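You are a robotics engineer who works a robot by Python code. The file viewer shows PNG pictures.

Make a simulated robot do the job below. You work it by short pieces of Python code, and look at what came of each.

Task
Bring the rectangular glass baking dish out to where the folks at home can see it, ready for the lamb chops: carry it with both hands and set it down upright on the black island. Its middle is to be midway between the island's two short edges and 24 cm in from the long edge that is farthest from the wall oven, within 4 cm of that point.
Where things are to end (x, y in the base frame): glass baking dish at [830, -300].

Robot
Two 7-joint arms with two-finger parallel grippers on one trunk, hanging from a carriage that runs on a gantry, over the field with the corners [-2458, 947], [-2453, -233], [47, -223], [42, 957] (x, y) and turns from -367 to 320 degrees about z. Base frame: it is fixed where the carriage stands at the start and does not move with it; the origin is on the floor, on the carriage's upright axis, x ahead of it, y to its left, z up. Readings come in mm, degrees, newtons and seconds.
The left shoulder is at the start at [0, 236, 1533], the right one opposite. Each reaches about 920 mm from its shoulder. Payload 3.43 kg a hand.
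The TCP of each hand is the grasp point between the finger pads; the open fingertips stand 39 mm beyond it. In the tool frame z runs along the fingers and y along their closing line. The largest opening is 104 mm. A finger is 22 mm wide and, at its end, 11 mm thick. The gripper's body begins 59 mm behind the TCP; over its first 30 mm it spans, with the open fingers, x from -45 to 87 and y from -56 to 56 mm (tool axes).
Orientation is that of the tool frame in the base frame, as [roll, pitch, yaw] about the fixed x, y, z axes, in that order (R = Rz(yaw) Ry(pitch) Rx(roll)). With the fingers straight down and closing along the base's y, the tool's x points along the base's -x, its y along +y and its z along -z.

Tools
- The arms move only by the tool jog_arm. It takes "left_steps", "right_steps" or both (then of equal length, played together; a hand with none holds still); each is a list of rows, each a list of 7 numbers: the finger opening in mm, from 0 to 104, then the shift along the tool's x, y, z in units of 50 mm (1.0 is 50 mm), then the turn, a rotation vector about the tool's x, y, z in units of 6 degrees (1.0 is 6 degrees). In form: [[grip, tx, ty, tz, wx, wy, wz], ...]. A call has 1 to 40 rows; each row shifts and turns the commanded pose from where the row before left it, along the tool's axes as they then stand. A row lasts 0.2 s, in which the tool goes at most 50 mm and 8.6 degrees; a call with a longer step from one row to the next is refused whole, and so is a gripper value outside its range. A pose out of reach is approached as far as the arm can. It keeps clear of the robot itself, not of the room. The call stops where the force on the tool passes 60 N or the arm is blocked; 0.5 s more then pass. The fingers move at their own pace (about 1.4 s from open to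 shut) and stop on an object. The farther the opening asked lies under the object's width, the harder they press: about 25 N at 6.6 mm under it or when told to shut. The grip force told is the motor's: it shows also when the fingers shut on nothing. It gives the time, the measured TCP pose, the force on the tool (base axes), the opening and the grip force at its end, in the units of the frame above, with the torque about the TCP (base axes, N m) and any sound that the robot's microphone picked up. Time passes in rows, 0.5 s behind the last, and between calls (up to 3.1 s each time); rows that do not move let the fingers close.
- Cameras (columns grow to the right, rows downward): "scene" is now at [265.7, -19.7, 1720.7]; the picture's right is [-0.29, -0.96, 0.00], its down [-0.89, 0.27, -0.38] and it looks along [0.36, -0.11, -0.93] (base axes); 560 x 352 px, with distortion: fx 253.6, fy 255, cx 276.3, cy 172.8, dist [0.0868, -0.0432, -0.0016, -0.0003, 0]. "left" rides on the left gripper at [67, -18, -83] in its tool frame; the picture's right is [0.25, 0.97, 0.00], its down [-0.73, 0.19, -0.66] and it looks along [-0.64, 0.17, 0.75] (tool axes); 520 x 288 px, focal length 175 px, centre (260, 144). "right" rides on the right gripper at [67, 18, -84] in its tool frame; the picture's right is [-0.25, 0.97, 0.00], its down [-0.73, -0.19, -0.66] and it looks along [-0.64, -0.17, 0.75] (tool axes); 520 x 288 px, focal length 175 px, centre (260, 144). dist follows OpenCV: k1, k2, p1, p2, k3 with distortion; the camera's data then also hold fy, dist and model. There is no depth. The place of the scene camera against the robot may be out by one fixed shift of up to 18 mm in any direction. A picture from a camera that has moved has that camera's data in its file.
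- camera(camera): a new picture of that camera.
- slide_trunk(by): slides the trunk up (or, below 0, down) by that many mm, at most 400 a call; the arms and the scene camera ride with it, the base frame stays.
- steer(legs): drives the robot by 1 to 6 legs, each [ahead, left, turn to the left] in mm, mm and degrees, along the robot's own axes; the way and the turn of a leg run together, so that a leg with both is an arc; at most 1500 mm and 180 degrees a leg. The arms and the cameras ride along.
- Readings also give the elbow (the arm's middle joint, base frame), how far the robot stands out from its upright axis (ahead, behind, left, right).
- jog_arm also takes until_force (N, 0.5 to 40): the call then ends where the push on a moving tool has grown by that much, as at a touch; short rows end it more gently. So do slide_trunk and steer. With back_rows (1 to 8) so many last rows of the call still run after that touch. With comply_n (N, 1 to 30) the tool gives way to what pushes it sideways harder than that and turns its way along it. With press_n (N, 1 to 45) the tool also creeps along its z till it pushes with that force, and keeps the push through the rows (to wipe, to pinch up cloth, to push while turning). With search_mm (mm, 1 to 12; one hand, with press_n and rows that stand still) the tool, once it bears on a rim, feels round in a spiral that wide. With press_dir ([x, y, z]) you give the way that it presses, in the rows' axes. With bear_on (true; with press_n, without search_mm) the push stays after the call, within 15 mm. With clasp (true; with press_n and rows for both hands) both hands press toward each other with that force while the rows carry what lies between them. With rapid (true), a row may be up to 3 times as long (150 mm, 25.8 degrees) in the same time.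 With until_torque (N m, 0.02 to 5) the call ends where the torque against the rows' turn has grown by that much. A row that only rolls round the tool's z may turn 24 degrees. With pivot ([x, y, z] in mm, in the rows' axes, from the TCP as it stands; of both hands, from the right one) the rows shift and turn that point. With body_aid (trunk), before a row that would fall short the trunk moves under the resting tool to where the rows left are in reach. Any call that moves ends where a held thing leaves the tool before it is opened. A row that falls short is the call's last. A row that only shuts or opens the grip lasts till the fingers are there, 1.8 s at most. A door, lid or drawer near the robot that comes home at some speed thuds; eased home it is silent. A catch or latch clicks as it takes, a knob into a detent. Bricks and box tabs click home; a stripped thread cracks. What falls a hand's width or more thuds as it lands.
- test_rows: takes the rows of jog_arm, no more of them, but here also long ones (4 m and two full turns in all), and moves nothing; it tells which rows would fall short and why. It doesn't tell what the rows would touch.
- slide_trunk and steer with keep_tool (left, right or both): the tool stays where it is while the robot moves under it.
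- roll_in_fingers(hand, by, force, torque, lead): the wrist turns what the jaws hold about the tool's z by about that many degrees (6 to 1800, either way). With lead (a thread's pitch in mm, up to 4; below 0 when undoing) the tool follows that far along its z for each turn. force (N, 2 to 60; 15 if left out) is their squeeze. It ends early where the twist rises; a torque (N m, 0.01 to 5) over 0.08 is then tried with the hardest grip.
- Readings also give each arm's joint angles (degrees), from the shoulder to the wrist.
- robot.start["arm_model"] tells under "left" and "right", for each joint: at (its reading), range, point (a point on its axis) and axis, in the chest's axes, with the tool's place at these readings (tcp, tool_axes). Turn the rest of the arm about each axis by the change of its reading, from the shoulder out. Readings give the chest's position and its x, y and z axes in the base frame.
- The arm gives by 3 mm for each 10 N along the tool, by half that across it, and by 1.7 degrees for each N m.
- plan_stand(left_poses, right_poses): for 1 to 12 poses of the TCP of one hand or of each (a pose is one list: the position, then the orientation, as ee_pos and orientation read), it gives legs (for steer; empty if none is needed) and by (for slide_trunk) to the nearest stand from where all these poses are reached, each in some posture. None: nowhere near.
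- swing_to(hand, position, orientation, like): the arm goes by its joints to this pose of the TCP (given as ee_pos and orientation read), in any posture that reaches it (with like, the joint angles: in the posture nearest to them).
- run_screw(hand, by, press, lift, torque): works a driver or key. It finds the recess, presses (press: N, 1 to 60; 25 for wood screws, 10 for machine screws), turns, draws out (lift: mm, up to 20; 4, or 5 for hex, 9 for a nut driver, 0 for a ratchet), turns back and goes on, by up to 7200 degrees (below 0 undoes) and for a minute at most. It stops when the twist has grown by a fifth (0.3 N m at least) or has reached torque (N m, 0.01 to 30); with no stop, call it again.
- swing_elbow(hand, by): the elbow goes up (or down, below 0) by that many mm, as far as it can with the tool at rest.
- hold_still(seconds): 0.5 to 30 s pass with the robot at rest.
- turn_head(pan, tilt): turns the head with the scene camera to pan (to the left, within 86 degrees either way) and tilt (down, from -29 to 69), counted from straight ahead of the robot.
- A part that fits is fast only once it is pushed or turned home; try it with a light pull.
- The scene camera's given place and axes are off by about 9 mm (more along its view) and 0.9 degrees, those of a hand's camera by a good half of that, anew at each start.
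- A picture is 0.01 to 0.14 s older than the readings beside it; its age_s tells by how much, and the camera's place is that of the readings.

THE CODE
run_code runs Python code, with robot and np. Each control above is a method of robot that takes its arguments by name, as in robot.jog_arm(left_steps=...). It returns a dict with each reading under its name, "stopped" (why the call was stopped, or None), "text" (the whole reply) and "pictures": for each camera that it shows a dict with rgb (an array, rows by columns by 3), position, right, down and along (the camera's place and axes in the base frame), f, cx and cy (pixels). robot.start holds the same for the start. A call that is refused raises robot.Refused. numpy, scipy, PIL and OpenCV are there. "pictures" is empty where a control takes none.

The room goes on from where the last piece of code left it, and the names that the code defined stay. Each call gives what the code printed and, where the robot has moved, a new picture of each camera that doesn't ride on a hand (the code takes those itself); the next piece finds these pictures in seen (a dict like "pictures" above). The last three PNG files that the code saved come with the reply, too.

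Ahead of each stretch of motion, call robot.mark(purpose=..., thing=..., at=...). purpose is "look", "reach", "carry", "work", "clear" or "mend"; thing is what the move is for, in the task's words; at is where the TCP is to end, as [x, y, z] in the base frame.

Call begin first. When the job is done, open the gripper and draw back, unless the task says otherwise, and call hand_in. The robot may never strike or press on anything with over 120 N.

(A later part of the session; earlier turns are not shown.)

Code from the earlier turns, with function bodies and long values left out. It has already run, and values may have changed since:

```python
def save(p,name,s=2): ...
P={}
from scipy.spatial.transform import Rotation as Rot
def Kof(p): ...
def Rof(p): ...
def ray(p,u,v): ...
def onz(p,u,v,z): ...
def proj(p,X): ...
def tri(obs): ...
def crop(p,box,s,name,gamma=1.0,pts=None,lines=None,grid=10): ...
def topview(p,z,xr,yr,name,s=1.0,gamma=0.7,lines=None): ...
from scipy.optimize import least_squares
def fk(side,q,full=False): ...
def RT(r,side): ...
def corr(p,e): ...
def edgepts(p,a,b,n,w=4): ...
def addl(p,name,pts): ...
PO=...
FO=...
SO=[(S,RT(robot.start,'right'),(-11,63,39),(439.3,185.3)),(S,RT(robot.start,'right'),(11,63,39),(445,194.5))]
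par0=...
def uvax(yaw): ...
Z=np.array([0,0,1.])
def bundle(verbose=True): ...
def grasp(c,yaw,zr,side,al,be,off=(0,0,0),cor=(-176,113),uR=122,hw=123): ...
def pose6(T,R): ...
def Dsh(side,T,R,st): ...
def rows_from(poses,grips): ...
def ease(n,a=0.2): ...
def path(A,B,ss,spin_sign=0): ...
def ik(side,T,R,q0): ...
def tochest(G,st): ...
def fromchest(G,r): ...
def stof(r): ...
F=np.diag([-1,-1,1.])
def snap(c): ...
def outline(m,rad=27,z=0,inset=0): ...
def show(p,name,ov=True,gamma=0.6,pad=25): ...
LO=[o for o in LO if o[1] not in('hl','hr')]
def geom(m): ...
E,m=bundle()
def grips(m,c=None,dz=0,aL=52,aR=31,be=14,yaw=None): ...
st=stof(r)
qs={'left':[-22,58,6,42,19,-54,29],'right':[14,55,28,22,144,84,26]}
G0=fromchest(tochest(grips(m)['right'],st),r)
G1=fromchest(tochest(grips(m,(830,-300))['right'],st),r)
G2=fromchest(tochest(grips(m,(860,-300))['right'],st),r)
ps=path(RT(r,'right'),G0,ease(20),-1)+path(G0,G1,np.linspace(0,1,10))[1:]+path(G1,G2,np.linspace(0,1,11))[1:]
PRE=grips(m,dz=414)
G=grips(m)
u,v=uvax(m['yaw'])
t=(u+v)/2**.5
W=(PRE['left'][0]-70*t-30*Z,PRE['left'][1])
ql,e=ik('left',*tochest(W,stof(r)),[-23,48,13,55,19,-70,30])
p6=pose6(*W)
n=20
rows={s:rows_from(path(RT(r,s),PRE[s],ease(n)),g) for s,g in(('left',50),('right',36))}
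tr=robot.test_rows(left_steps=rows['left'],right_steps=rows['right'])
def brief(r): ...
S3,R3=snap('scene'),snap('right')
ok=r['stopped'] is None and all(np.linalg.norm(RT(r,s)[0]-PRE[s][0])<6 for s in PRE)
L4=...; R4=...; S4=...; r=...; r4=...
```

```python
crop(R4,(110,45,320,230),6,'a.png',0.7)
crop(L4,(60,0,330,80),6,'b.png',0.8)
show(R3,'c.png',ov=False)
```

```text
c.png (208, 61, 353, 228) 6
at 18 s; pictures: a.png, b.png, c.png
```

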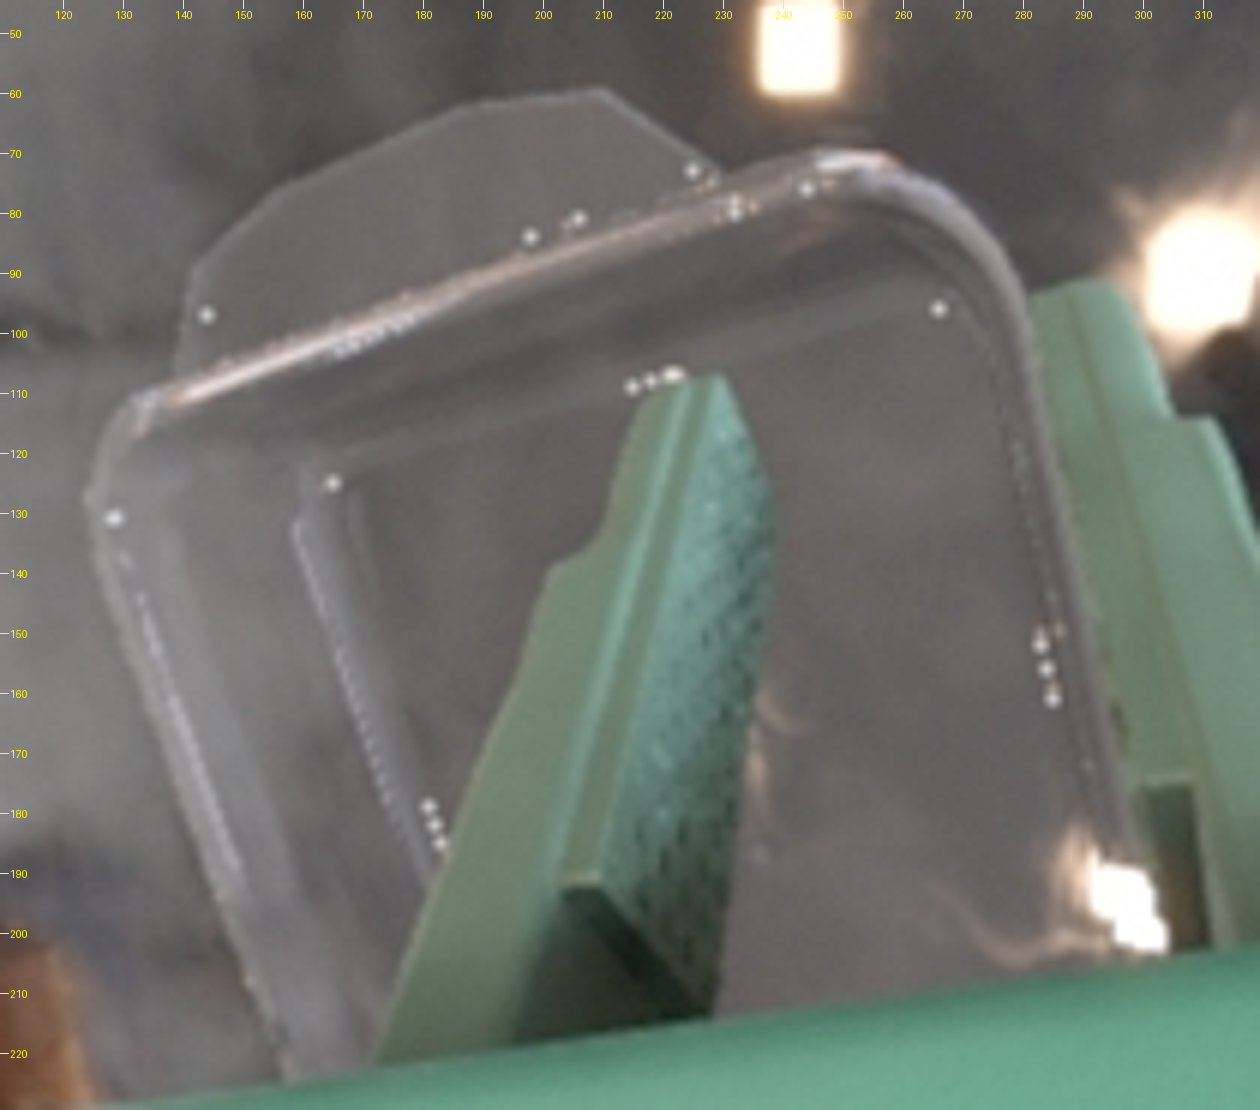

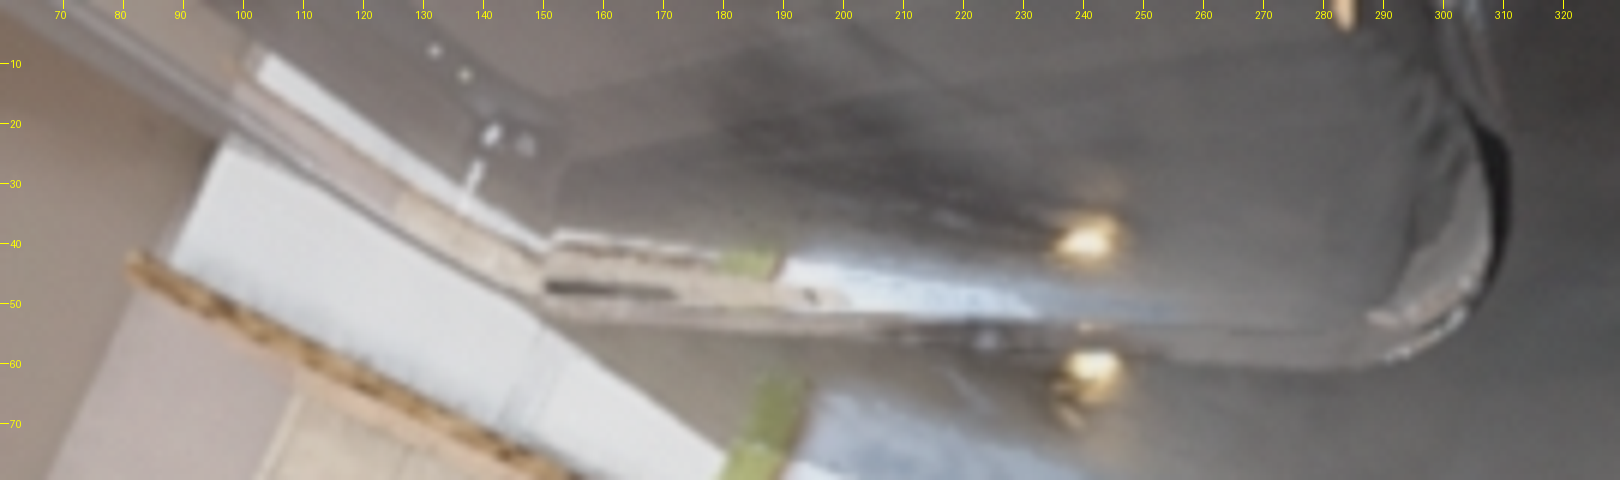

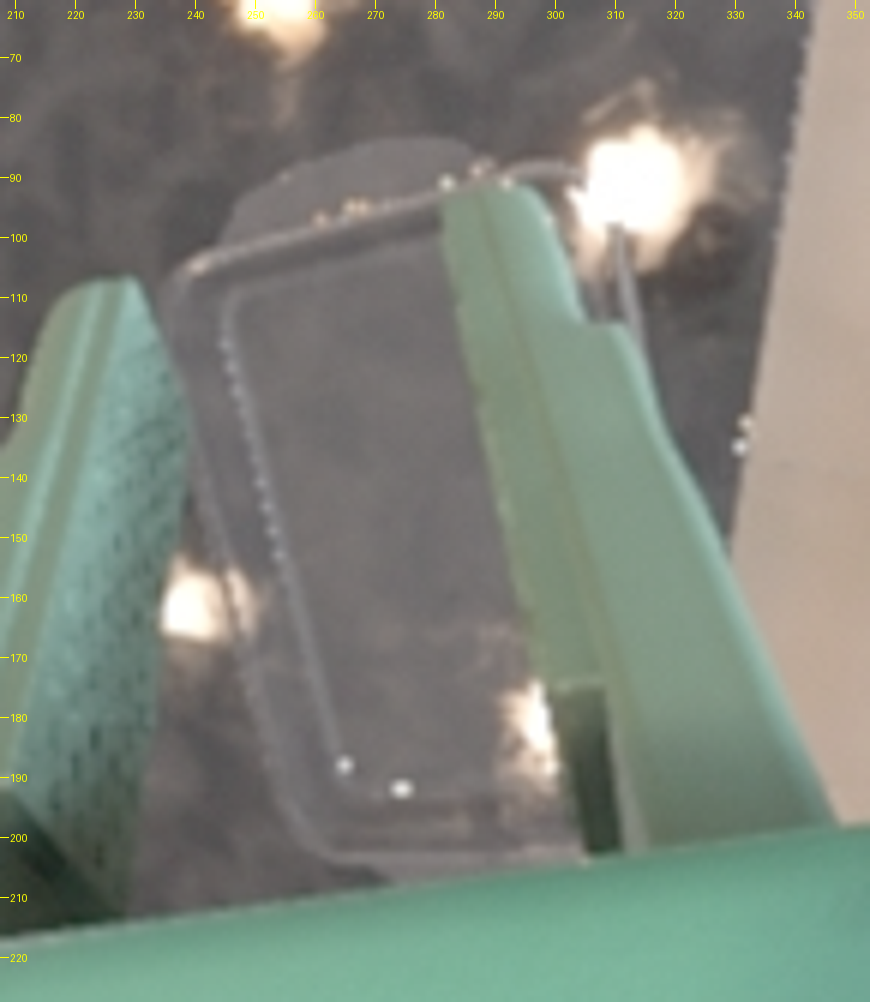

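```python
TO=[]
def addt(p,box,s,k,pts):
    for x,y in pts: TO.append((p,k,np.array([box[0]+x/s-.5,box[1]+y/s-.5])))
addt(R4,(110,45),6,1,[(740,170),(800,152),(850,150),(900,160),(950,190),(1000,245),(1025,295),(150,390),(110,415),(90,480),(93,560),(150,730),(215,895),(280,1070)])
addt(R4,(110,45),6,-1,[(1040,480),(1085,690),(1112,810),(940,215),(990,280)])
addt(L4,(60,0),6,1,[(600,323),(900,339),(1200,362),(1330,371),(1400,360),(1460,320),(1497,260),(1511,180),(330,195),(480,280)])
addt(L4,(60,0),6,-1,[(900,315),(1200,322)])
addt(R3,(208,61),6,1,[(175,280),(215,580),(270,780),(300,840),(335,863),(545,161),(633,280)])
addt(S4,(218,110),7,1,[(710,172),(650,190),(400,365),(1177,390),(1150,342),(183,545)]);addt(S4,(218,110),7,0,[(1000,595),(850,760),(690,888)]);addt(S4,(218,110),7,-1,[(400,720),(290,643)])
for p in (R3,R4):
    q=corr(p,E['right']); Ls,_=geom(m); a,dd=Ls['int']; uv=proj(q,[a+dd*k for k in np.arange(0,770,10)]); uv=uv[(uv[:,1]>20)&(uv[:,1]<145)]
    addl(p,'int',edgepts(p,uv[0],uv[-1],6,6))
addl(S4,'inb',edgepts(S4,(305,260),(410,198.5),6))
par0.update(rad=(32,8),rho=(3.5,1.5))
def sdf(m,X):
    u,v=uvax(m['yaw']); d=X-np.array([m['cx'],m['cy'],m['zr']]); a=np.array([d@u,d@v]); q=np.abs(a)-np.array([m['hl'],m['hw']])+m['rad']
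    qq=np.maximum(q,1e-9); n=qq/np.linalg.norm(qq)*np.sign(a); return np.linalg.norm(qq)-m['rad'],n[0]*u+n[1]*v
def bundle2():
    keys=list(par0)
    def res(x,lab=False):
        E={c:x[6*i:6*i+6] for i,c in enumerate(['scene','left','right'])}; m=dict(zip(keys,x[18:])); Ls,Ps=geom(m); r=[];lb=[]; C={}
        def cp(p):
            if id(p) not in C: C[id(p)]=corr(p,E[p['cam']])
            return C[id(p)]
        for p,n,uv in LO:
            q=cp(p); a,d=Ls[n]; nn=np.cross(a-q['position'],d); nn/=np.linalg.norm(nn); r.append(ray(q,*uv)@nn*q['f']/(0.5 if n[0]=='i' else 1.0)); lb.append(p['cam']+n)
        for p,k,uv in TO:
            q=cp(p); X=onz(q,*uv,m['zr']); s,n=sdf(m,X); d=X-q['position']; f=abs(d[2])/np.hypot(d[2],d@n); r.append((s*f-k*m['rho'])/np.hypot(0.5,0.7*np.linalg.norm(d)/q['f'])); lb.append('T'+p['cam'])
        for p,n,uv in PO: r+=list((proj(cp(p),Ps[n])[0]-uv)/1.0); lb+=[p['cam']+n]*2
        for s in FO:
            T,R=RT(robot.start,s)
            for (a,b,k),uv in FO[s]: r+=list((proj(cp(P[s]),T+R@np.array([a*m['pw'],b,m['zt'] if k else m['zp']]))[0]-uv)/1.0); lb+=[s+'pad']*2
        for p,(T,R),X,uv in SO: r+=list((proj(cp(p),T+R@np.array(X))[0]-uv)/1.5); lb+=['sfing']*2
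        if lab: return r,lb
        r+=list(E['scene']/[.6,.6,.6,9,9,12])+list(E['left']/[.35,.35,.35,3,3,4])+list(E['right']/[.35,.35,.35,3,3,4])
        r+=[(m[k]-par0[k][0])/par0[k][1] for k in keys]
        return np.array(r)
    so=least_squares(res,np.r_[E['scene'],E['left'],E['right'],[m.get(k,par0[k][0]) for k in keys]],loss='soft_l1',f_scale=2)
    x=so.x; sd=np.sqrt(np.diag(np.linalg.inv(so.jac.T@so.jac)))
    E2={c:x[6*i:6*i+6] for i,c in enumerate(['scene','left','right'])}; m2=dict(zip(keys,x[18:]))
    print({c:np.round(e,2).tolist() for c,e in E2.items()}); print({k:(round(float(m2[k]),1),round(float(s),1)) for k,s in zip(keys,sd[18:])})
    r,lb=res(x,True); D={}
    for a,b in zip(r,lb): D.setdefault(b,[]).append(round(float(a),1))
    for k in D:
        if k[0]=='T' or np.abs(D[k]).max()>1.8: print(k,D[k])
    return E2,m2
E,m=bundle2()
u,v=uvax(m['yaw']); c0=np.array([m['cx'],m['cy'],m['zr']])
for nm,p,box,s,pts in(('R4',R4,(110,45),6,[(600,392),(360,640),(1045,640)]),('R3',R3,(208,61),6,[(350,262),(268,500),(440,795)]),('S4',S4,(218,110),7,[(882,365),(400,525)])):
    for x,y in pts:
        print(nm,[np.round([(X:=onz(corr(p,E[p['cam']]),box[0]+x/s-.5,box[1]+y/s-.5,z)-c0)@u,X@v]) for z in(918,924,930)])
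crop(R4,(110,45,320,230),5,'a.png',0.7,pts=proj(corr(R4,E['right']),outline(m,m['rad']))[::2])
crop(L4,(60,0,330,80),6,'b.png',0.8,pts=proj(corr(L4,E['left']),outline(m,m['rad']))[::2])
```

```text
{'scene': [0.34, 0.57, -0.41, 10.75, -5.64, 17.71], 'left': [-0.11, -0.03, -0.61, -0.56, -1.61, -6.5], 'right': [0.48, -0.3, -0.64, 0.04, 1.52, 1.22]}
{'z0': (917.1, 2.3), 't': (31.6, 2.6), 'x0': (586.7, 0.7), 'psi': (0.2, 0.1), 'yc': (-304.6, 1.6), 'Li': (1556.1, 4.6), 'cx': (733.6, 0.9), 'cy': (-696.2, 0.5), 'yaw': (17.5, 0.2), 'hl': (173.8, 0.6), 'hw': (121.1, 0.6), 'zr': (972.8, 1.0), 'hh': (204.1, 2.1), 'zp': (-30.2, 1.0), 'zt': (37.9, 0.9), 'pw': (0.9, 0.0), 'b1x': (646.1, 5.5), 'b1y': (-1048.8, 6.1), 'b2x': (646.3, 4.9), 'b2y': (440.7, 5.2), 'rad': (37.6, 1.6), 'rho': (2.4, 0.3)}
scenelo [-2.0, 1.5]
scenefaro [-0.6, 1.9]
rightint [-0.1, -0.2, -0.3, -0.5, -0.1, -0.0, 0.6, 0.4, 0.9, 0.8, -3.5, 0.4]
Tright [-0.3, -0.4, -0.2, 0.2, -0.0, -0.3, -0.6, -0.0, 0.4, -0.2, 0.3, 1.0, 0.7, 0.8, -0.3, -0.6, -0.5, 0.9, 0.3, -1.4, 0.5, 0.2, -0.7, -0.5, 0.1, 0.0]
Tleft [0.4, -0.3, 0.1, 0.2, 0.0, -0.5, -0.6, -0.2, -0.3, -1.0, 0.2, -0.6]
Tscene [1.4, 0.4, 0.7, 0.8, 1.5, 0.6, 0.3, -0.3, 0.5, 0.9, 0.4]
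leftcl [1.9, -0.1]
R4 [array([153.,   2.]), array([152.,  -2.]), array([152.,  -6.])]
R4 [array([103., 112.]), array([104., 104.]), array([105.,  97.])]
R4 [array([ 72., -97.]), array([ 74., -99.]), array([  75., -100.])]
R3 [array([156.,  23.]), array([156.,  21.]), array([156.,  19.])]
R3 [array([ 34., 107.]), array([ 35., 105.]), array([ 37., 102.])]
R3 [array([-162.,   45.]), array([-159.,   43.]), array([-156.,   41.])]
S4 [array([165.,   6.]), array([158.,   2.]), array([150.,  -1.])]
S4 [array([-59., 102.]), array([-64.,  98.]), array([-68.,  93.])]
at 18 s; pictures: a.png, b.png
```

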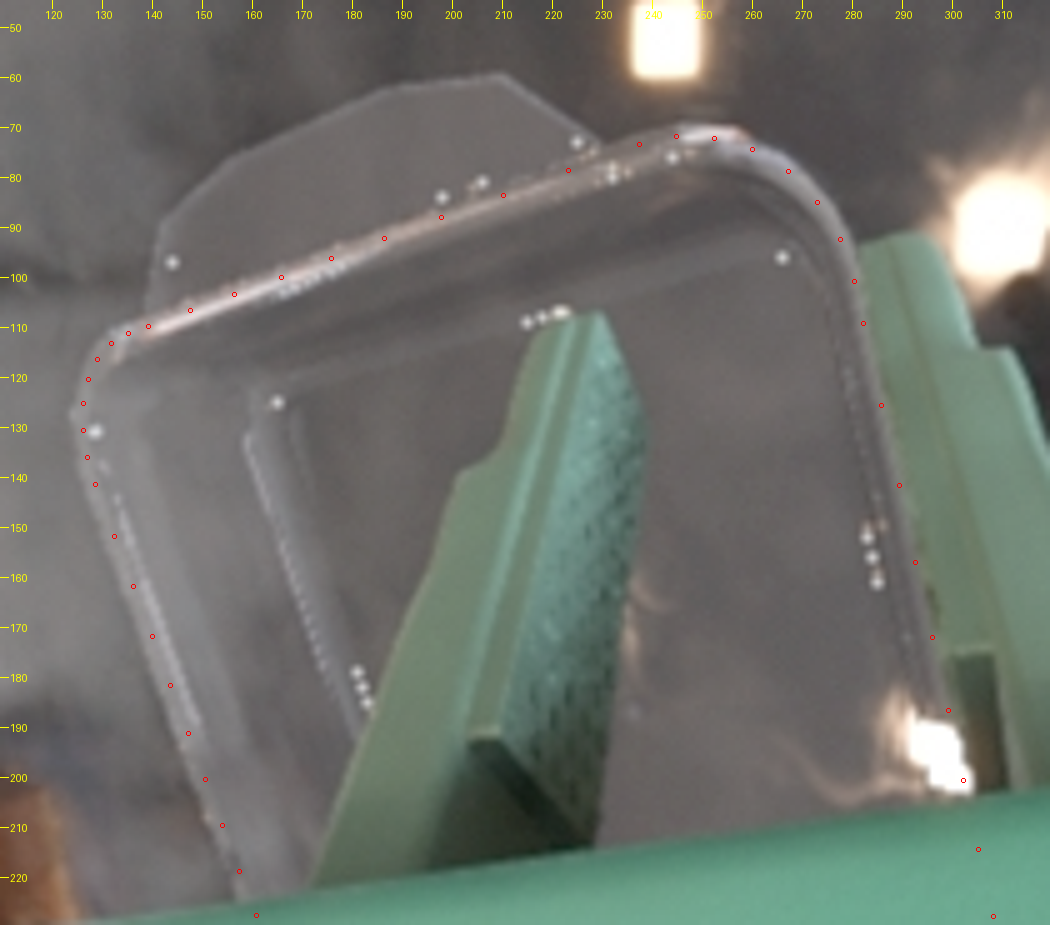

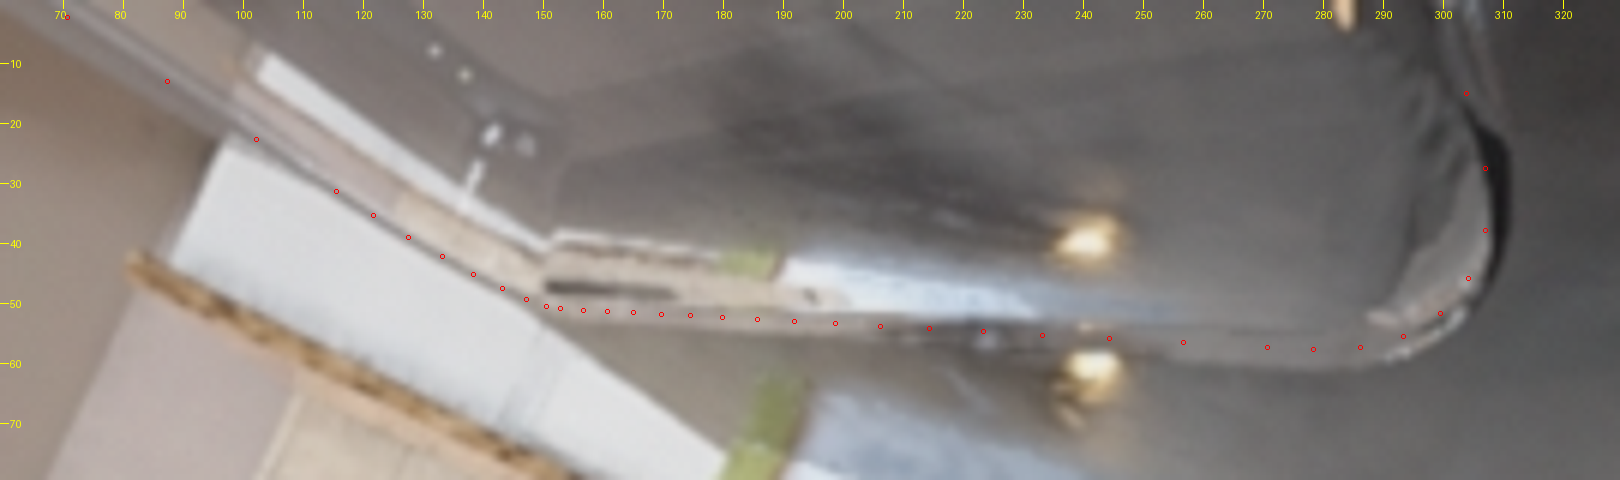

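```python
be=16; tb=np.tan(np.radians(be))
def gl(m,t0,n0,al=52,dz=-1,c=None):
    k=m['rad']*(1-2**-.5); c=(m['cx'],m['cy']) if c is None else c
    g=grasp(c,m['yaw'],m['zr'],'left',al,be,off=(12+t0,6+n0,dz),cor=(-m['hl']+k,m['hw']-k)); return g[0],g[1]@F
pad=np.array([(x,z) for x in np.linspace(-10.5,10.5,5) for z in np.linspace(-30,39,24)])
def stops(g):
    T,R=g; yi=[];yo=[]
    for x,z in pad:
        hit=[y for y in np.arange(-30,30,.5) if (X:=T+R@[x,y,z])[2]<m['zr']+2 and abs(sdf(m,X)[0]+(m['zr']-X[2])*tb)<2.6]
        yi.append(min(hit) if hit else 99); yo.append(max(hit) if hit else -99)
    yi=np.array(yi); return yi[pad[:,1]<15].min(),yi[pad[:,1]>=15].min(),max(yo)
for t0 in(-14,-12,-10,-8): print(t0,stops(gl(m,t0,-6)))
hp=[onz(corr(R4,E['right']),110+x/6-.5,45+y/6-.5,m['zr']-2)-c0 for x,y in[(172,375),(192,268),(275,192),(460,105),(605,88),(725,170)]]
hp=np.array([[a@u,a@v] for a in hp]); print(hp.round())
H=np.vstack([np.linspace(c0-a[0]*u+a[1]*v,c0-b[0]*u+b[1]*v,20) for a,b in zip(hp[:-1],hp[1:])]+[outline(m,m['rad'])])
T,R=gl(m,-11,-6); cc=T+R@[74,-20,-91]; print('cam',cc.round(),np.linalg.norm((H-cc)[:,:2],axis=1).min())
Tn,Rn=RT(r,'left'); print(proj(corr(S4,E['scene']),[Tn+Rn@[74,-20,-91],Tn+Rn@[67,-18,-83]]))
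```

```text
-14 (np.float64(-11.5), np.float64(-7.0), np.float64(7.5))
-12 (np.float64(-9.5), np.float64(-8.5), np.float64(7.5))
-10 (np.float64(-7.5), np.float64(-10.5), np.float64(7.5))
-8 (np.float64(-7.5), np.float64(-12.5), np.float64(7.5))
[[178.  78.]
 [198.  60.]
 [205.  29.]
 [205. -24.]
 [198. -56.]
 [177. -75.]]
cam [ 664. -472.  975.] 30.095751115489605
[[249.5423154  203.69494556]
 [248.6627724  199.86169435]]
at 18 s; pictures: none, as the robot has not moved
```

```python
def gr(m,c=None,dz=1): return grasp((m['cx'],m['cy']) if c is None else c,m['yaw'],m['zr']+dz,'right',31,be,uR=107,hw=m['hw']+0.3)
G={'left':gl(m,-11.5,-6.7),'right':gr(m)}
GE={'left':gl(m,-11.5,-6.7,c=(829,-301)),'right':gr(m,(829,-301))}
print({s:(G[s][0].round(1),round(Dsh(s,*G[s],stof(r))),round(Dsh(s,*GE[s],stof(r)))) for s in G})
nout={'left':(v-u)/2**.5,'right':-v}
rows={}
for s,g in(('left',54),('right',42)):
    mid=(G[s][0]+45*Z+5*nout[s],G[s][1])
    rows[s]=rows_from(path(RT(r,s),mid,np.linspace(0,1,7))+path(mid,G[s],np.linspace(0,1,11))[1:],g)
tr=robot.test_rows(left_steps=rows['left'],right_steps=rows['right']); print(tr['text'])
if 'every row' in tr['text']:
    robot.mark(purpose='reach',thing='glass baking dish',at=[float(a) for a in G['right'][0]])
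    r=robot.jog_arm(left_steps=rows['left'],right_steps=rows['right'],until_force=6); brief(r); r5=r
    print({s:(RT(r,s)[0]-G[s][0]).round(1) for s in G})
    S5,L5,R5=snap('scene'),snap('left'),snap('right')
    show(S5,'a.png',pad=35)
    crop(R5,(100,0,420,240),4,'b.png',0.7,pts=proj(corr(R5,E['right']),outline(m,m['rad']))[::3],grid=20);crop(L5,(0,0,520,288),3,'c.png',0.7,grid=20)
```

```text
{'left': (array([ 776.2, -508.4,  971.8]), 685, 642), 'right': (array([ 650.1, -834.8,  973.8]), 655, 683)}
every row is in reach
stopped None t 22.2 chest [46.7, -215.3, 1198.2]
left [775.8, -506.3, 973.6] [-155.1, 49.3, 171.9] F [0.1, -0.4, 0.1] M [-0.03, -0.03, 0.02] grip 53.6 0.0 q [-23.1, 59.2, 2.3, 38.4, 16.9, -54.0, 31.1] elb [343.7, -166.4, 1073.6]
right [651.0, -834.3, 974.3] [-161.6, -29.7, -81.9] F [-1.2, -0.3, -0.4] M [0.0, -0.01, 0.0] grip 41.8 0.0 q [13.2, 44.8, 34.9, 25.2, 142.8, 86.2, 24.9] elb [238.0, -569.7, 1091.0]
>> left joints allow a turn about the tool's z of: [200.0, -140.0]
>> right joints allow a turn about the tool's z of: [150.0, -200.0]
{'left': array([-0.4,  2.1,  1.8]), 'right': array([0.9, 0.5, 0.5])}
a.png (208, 100, 420, 272) 6
at 22 s; pictures: scene, a.png, b.png, c.png
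```

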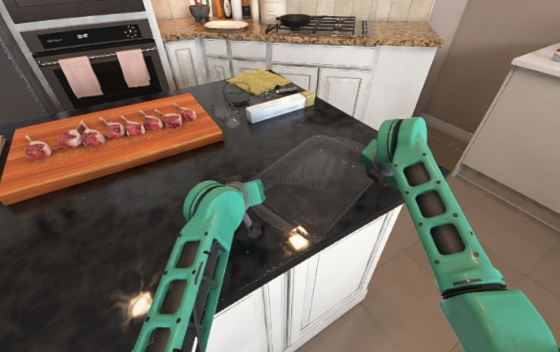

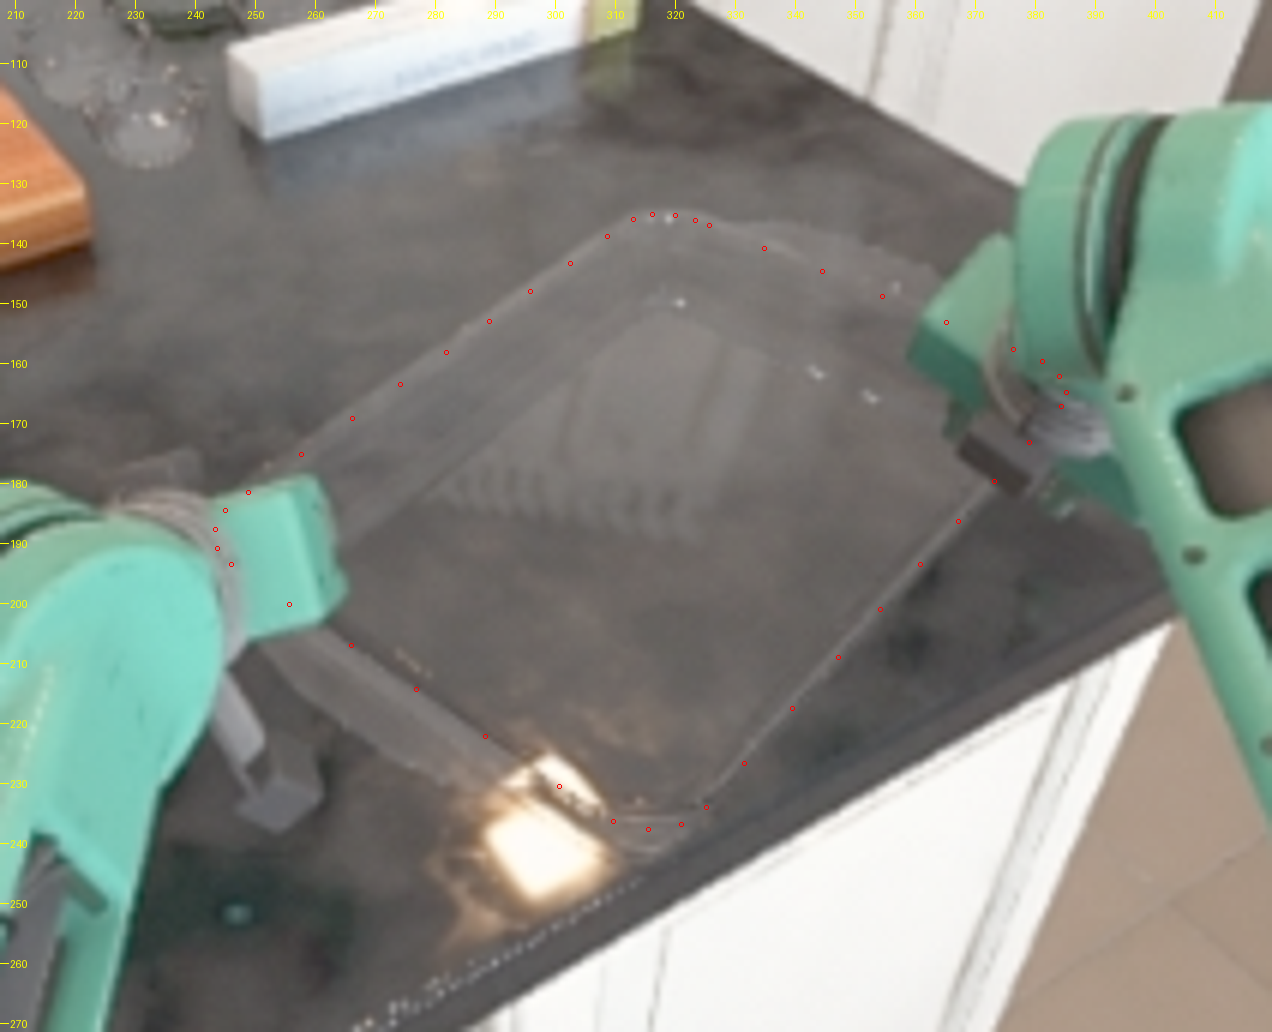

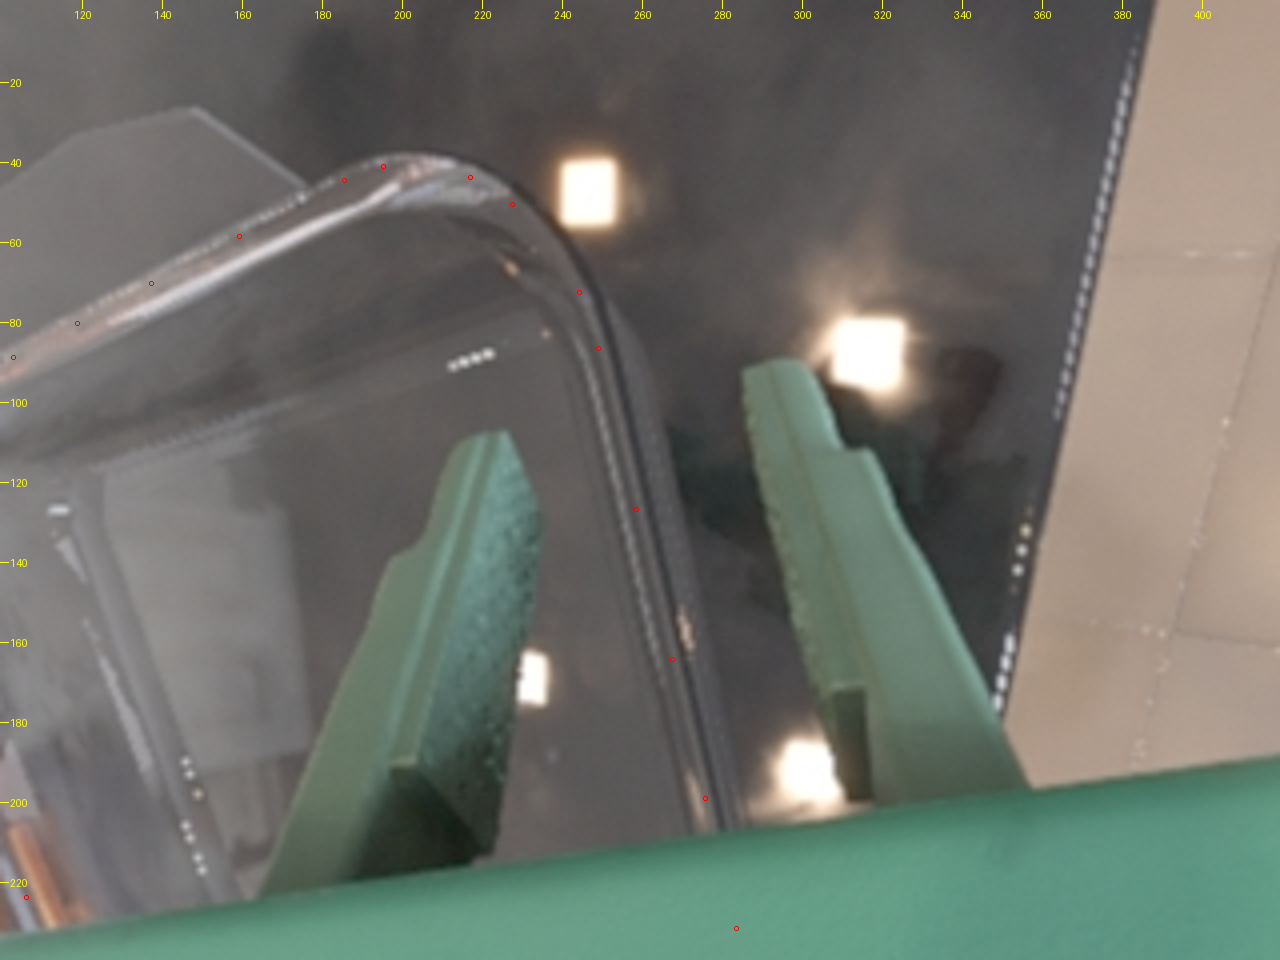

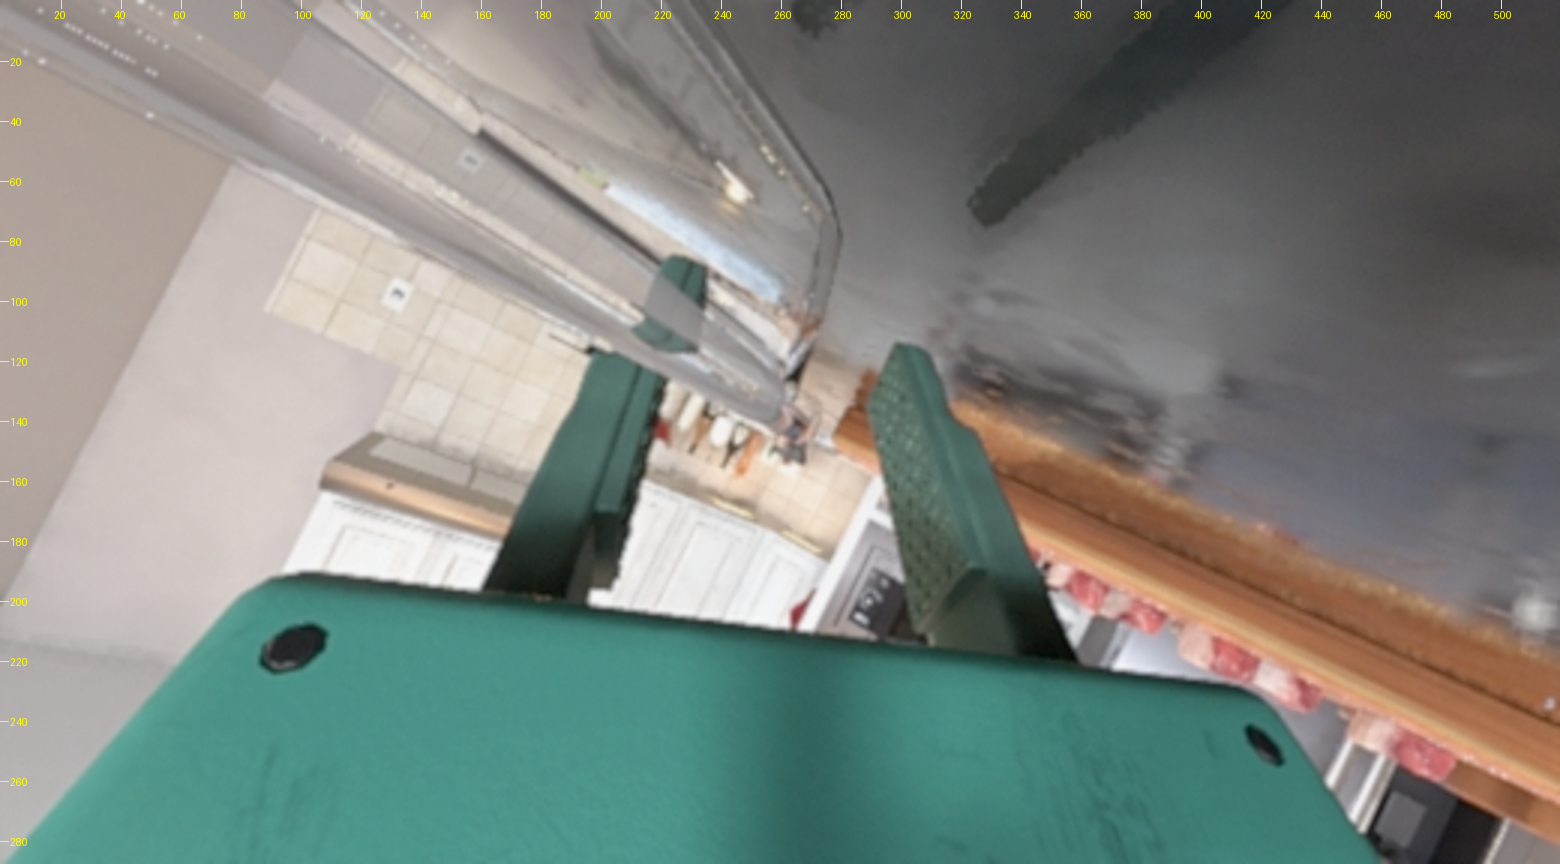

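```python
Tl,Rl=RT(r,'left')
l=rows_from([(Tl,Rl),(G['left'][0],Rl)],0)+[[0]*7]*3
r=robot.jog_arm(left_steps=l,right_steps=[[0]*7]*4); brief(r); r6=r
S6,L6,R6=snap('scene'),snap('left'),snap('right')
show(S6,'a.png',pad=35)
crop(R6,(0,0,520,288),3,'b.png',0.7,pts=proj(corr(R6,E['right']),outline(m,m['rad']))[::3],grid=20);crop(L6,(0,0,520,288),3,'c.png',0.7,grid=20)
```

```text
stopped None t 23.3 chest [46.8, -215.2, 1199.0]
left [778.8, -507.7, 970.2] [-155.8, 48.8, 172.2] F [2.6, 1.1, -0.5] M [0.31, 0.24, 0.51] grip 35.5 24.8 q [-23.4, 61.3, 1.2, 36.0, 15.2, -53.1, 32.3] elb [345.1, -172.3, 1079.3]
right [650.4, -834.0, 975.6] [-162.1, -29.6, -81.7] F [1.4, 0.5, -0.5] M [-0.12, 0.42, 0.01] grip 7.4 24.1 q [13.1, 45.1, 34.8, 24.9, 142.4, 86.5, 24.7] elb [238.1, -574.2, 1095.0]
>> left_mean force: [2.46, 1.21, -0.06]
>> right_mean force: [0.34, 0.4, 0.19]
>> left joints allow a turn about the tool's z of: [200.0, -140.0]
>> right joints allow a turn about the tool's z of: [150.0, -200.0]
a.png (208, 100, 420, 272) 6
at 23 s; pictures: scene, a.png, b.png, c.png
```

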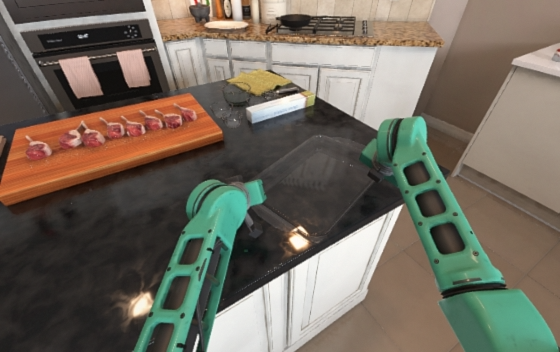

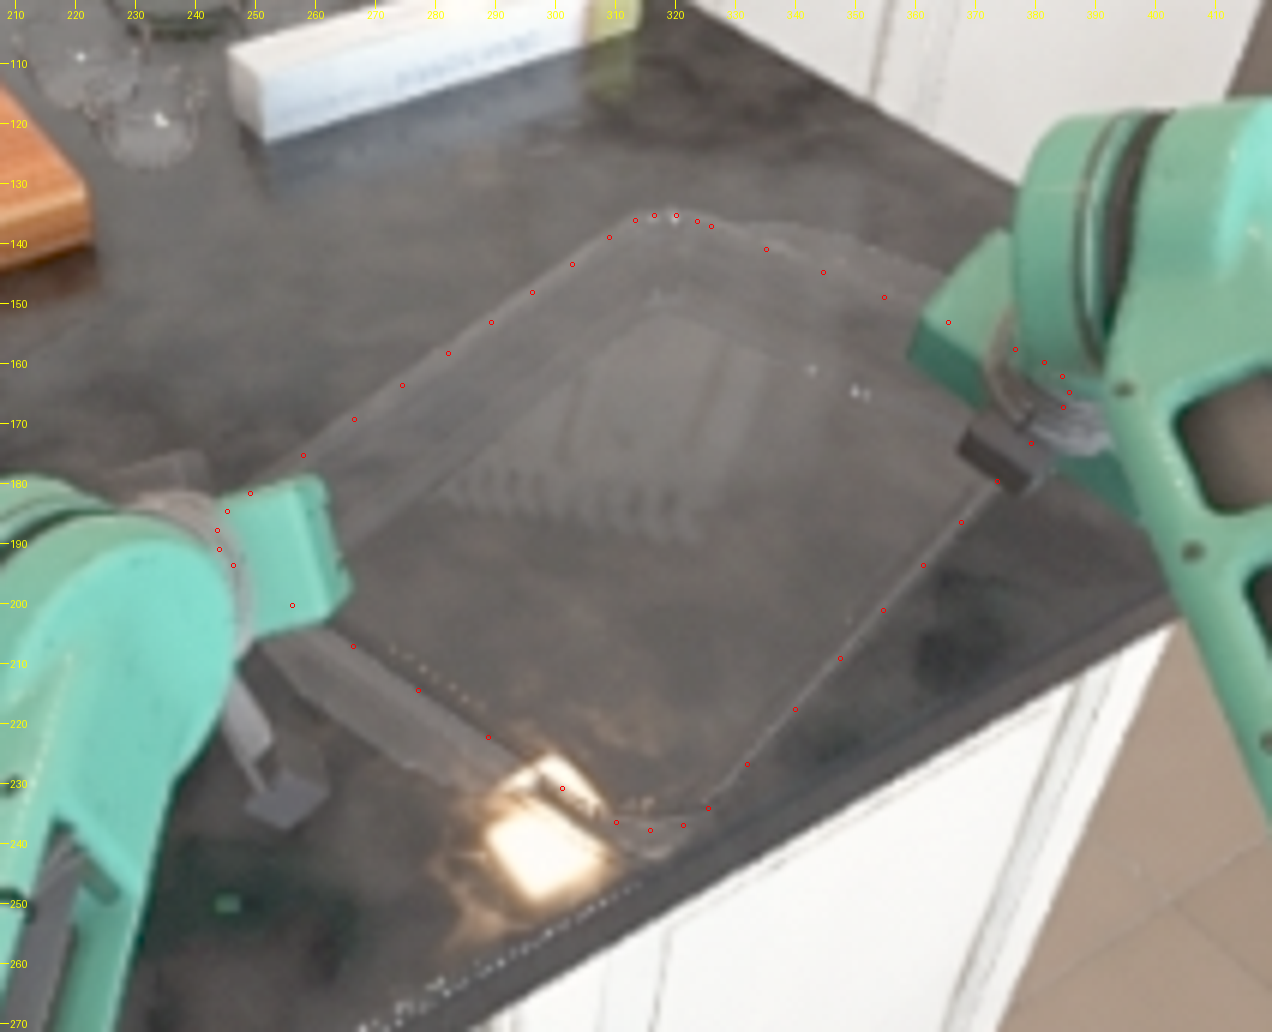

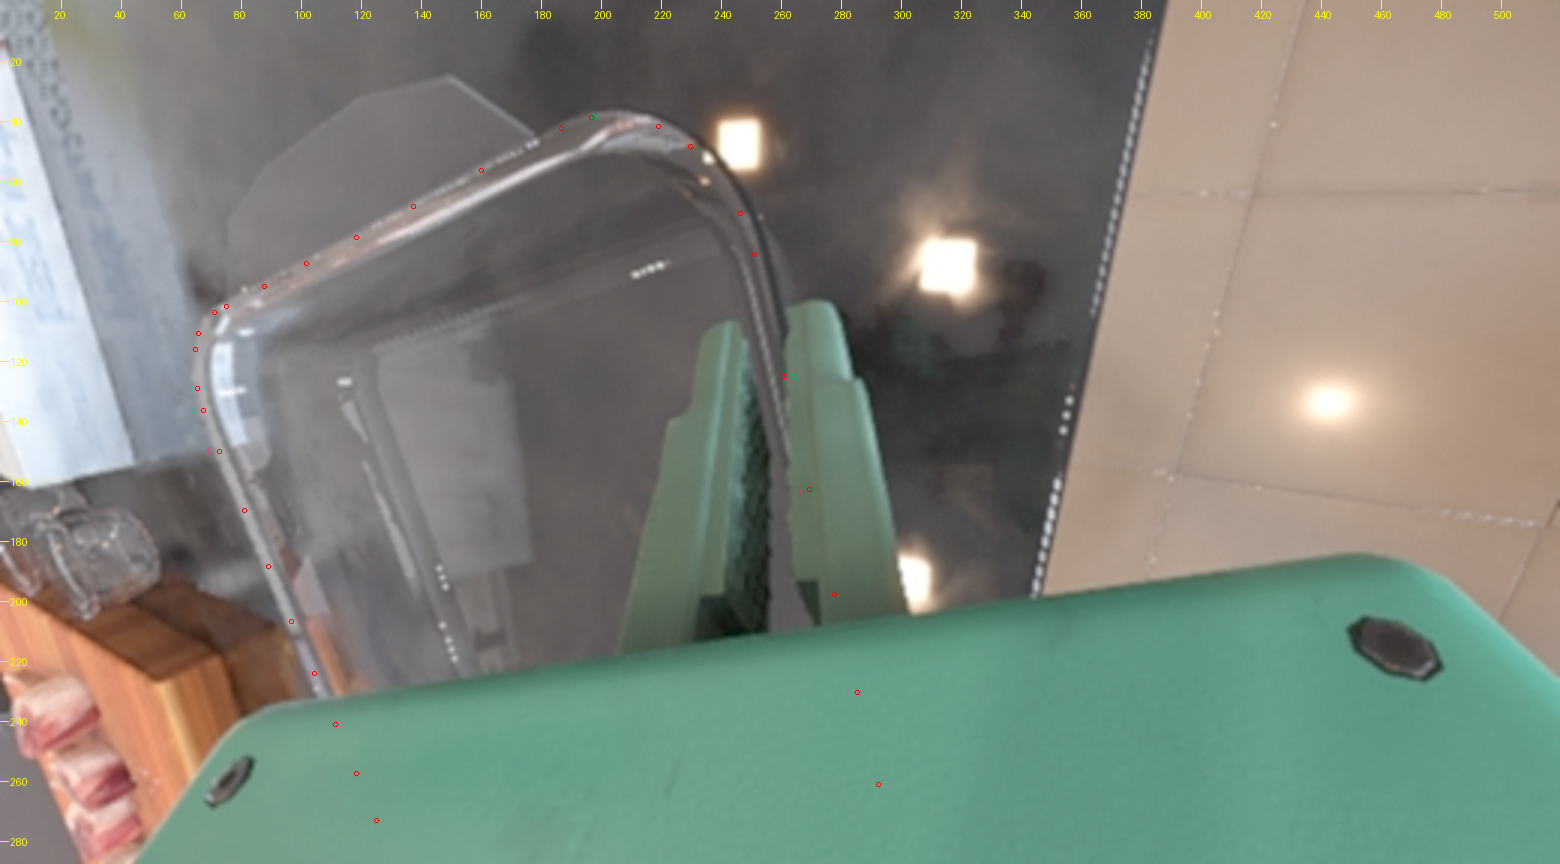

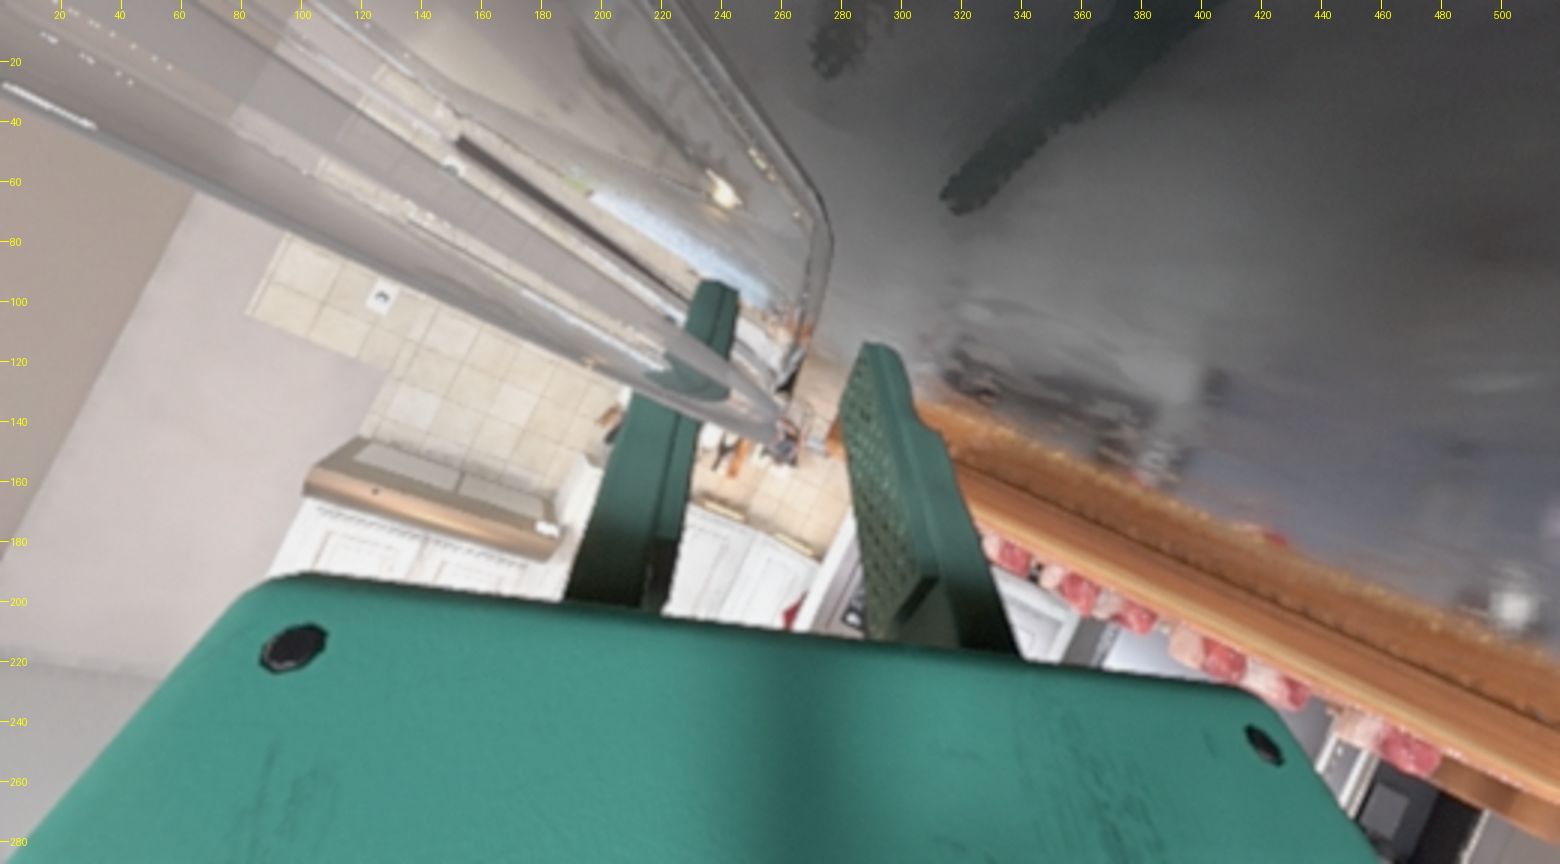

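```python
def chain(C,M,Tg): 
    return C[0]+C[1]@(M[1].T@(Tg[0]-M[0])), C[1]@M[1].T@Tg[1]
Ml=(np.array([719.5,-473.4,1351.0]),Rot.from_euler('xyz',[-158.0,50.0,169.1],degrees=True).as_matrix()); Mr=(np.array([258.9,-729.8,1256.7]),Rot.from_euler('xyz',[-180.0,0.1,165.8],degrees=True).as_matrix())
CM={}
for s,C,M in(('left',W,Ml),('right',Mr,Mr)):
    C=chain(C,M,PRE[s]); C=(C[0]-335*Z,C[1]); C=chain(C,RT(r4,s),G[s]); CM[s]=C
    print(s,np.round(pose6(*C),1),np.round(pose6(*G[s]),1),np.round(pose6(*RT(r5,s)),1))
RC={s:Rot.from_matrix([CM[s][1],G[s][1]]).mean().as_matrix() for s in G}
def both(pts,g=0,extra=None):
    out={}
    for s in RC:
        d=np.diff(pts,axis=0)
        if extra and s in extra: d=d+np.array(extra[s])/len(d)
        out[s+'_steps']=[[g]+[float(a) for a in RC[s].T@x/50]+[0,0,0] for x in d]
    return out
robot.mark(purpose='carry',thing='glass baking dish',at=[float(a) for a in GE['right'][0]])
r=robot.jog_arm(**both(np.outer(ease(8,0.4),45*Z))); brief(r); r7=r
S7,L7,R7=snap('scene'),snap('left'),snap('right')
m7=dict(m);m7['zr']+=43
crop(S7,(190,90,430,270),6,'a.png',0.6,pts=proj(corr(S7,E['scene']),outline(m7,m['rad']))[::3])
crop(R7,(0,0,520,288),3,'b.png',0.7,pts=proj(corr(R7,E['right']),outline(m7,m['rad']))[::3],grid=20);crop(L7,(0,0,520,288),3,'c.png',0.7,grid=20)
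```

```text
left [ 776.6 -508.7  972.5 -154.7   49.4  172. ] [ 776.2 -508.4  971.8 -155.    49.2  172. ] [ 775.8 -506.3  973.6 -155.1   49.3  171.9]
right [ 650.5 -834.   976.1 -161.3  -29.7  -82. ] [ 650.1 -834.8  973.8 -161.5  -29.7  -81.9] [ 651.  -834.3  974.3 -161.6  -29.7  -81.9]
stopped None t 25.2 chest [45.2, -214.0, 1198.8]
left [775.6, -506.2, 1013.2] [-156.4, 48.8, 171.8] F [2.5, 1.9, -6.4] M [0.41, 0.1, 0.53] grip 31.1 24.6 q [-23.5, 61.6, 4.4, 37.8, 16.5, -59.3, 34.4] elb [346.1, -173.2, 1089.9]
right [645.3, -833.5, 1015.0] [-162.9, -30.3, -81.3] F [-1.8, -1.5, -9.1] M [-0.61, 0.43, 0.11] grip 5.9 24.5 q [13.0, 46.9, 37.1, 24.6, 140.0, 91.3, 21.7] elb [239.2, -573.6, 1107.1]
>> left joints allow a turn about the tool's z of: [200.0, -140.0]
>> right joints allow a turn about the tool's z of: [150.0, -200.0]
at 25 s; pictures: scene, a.png, b.png, c.png
```

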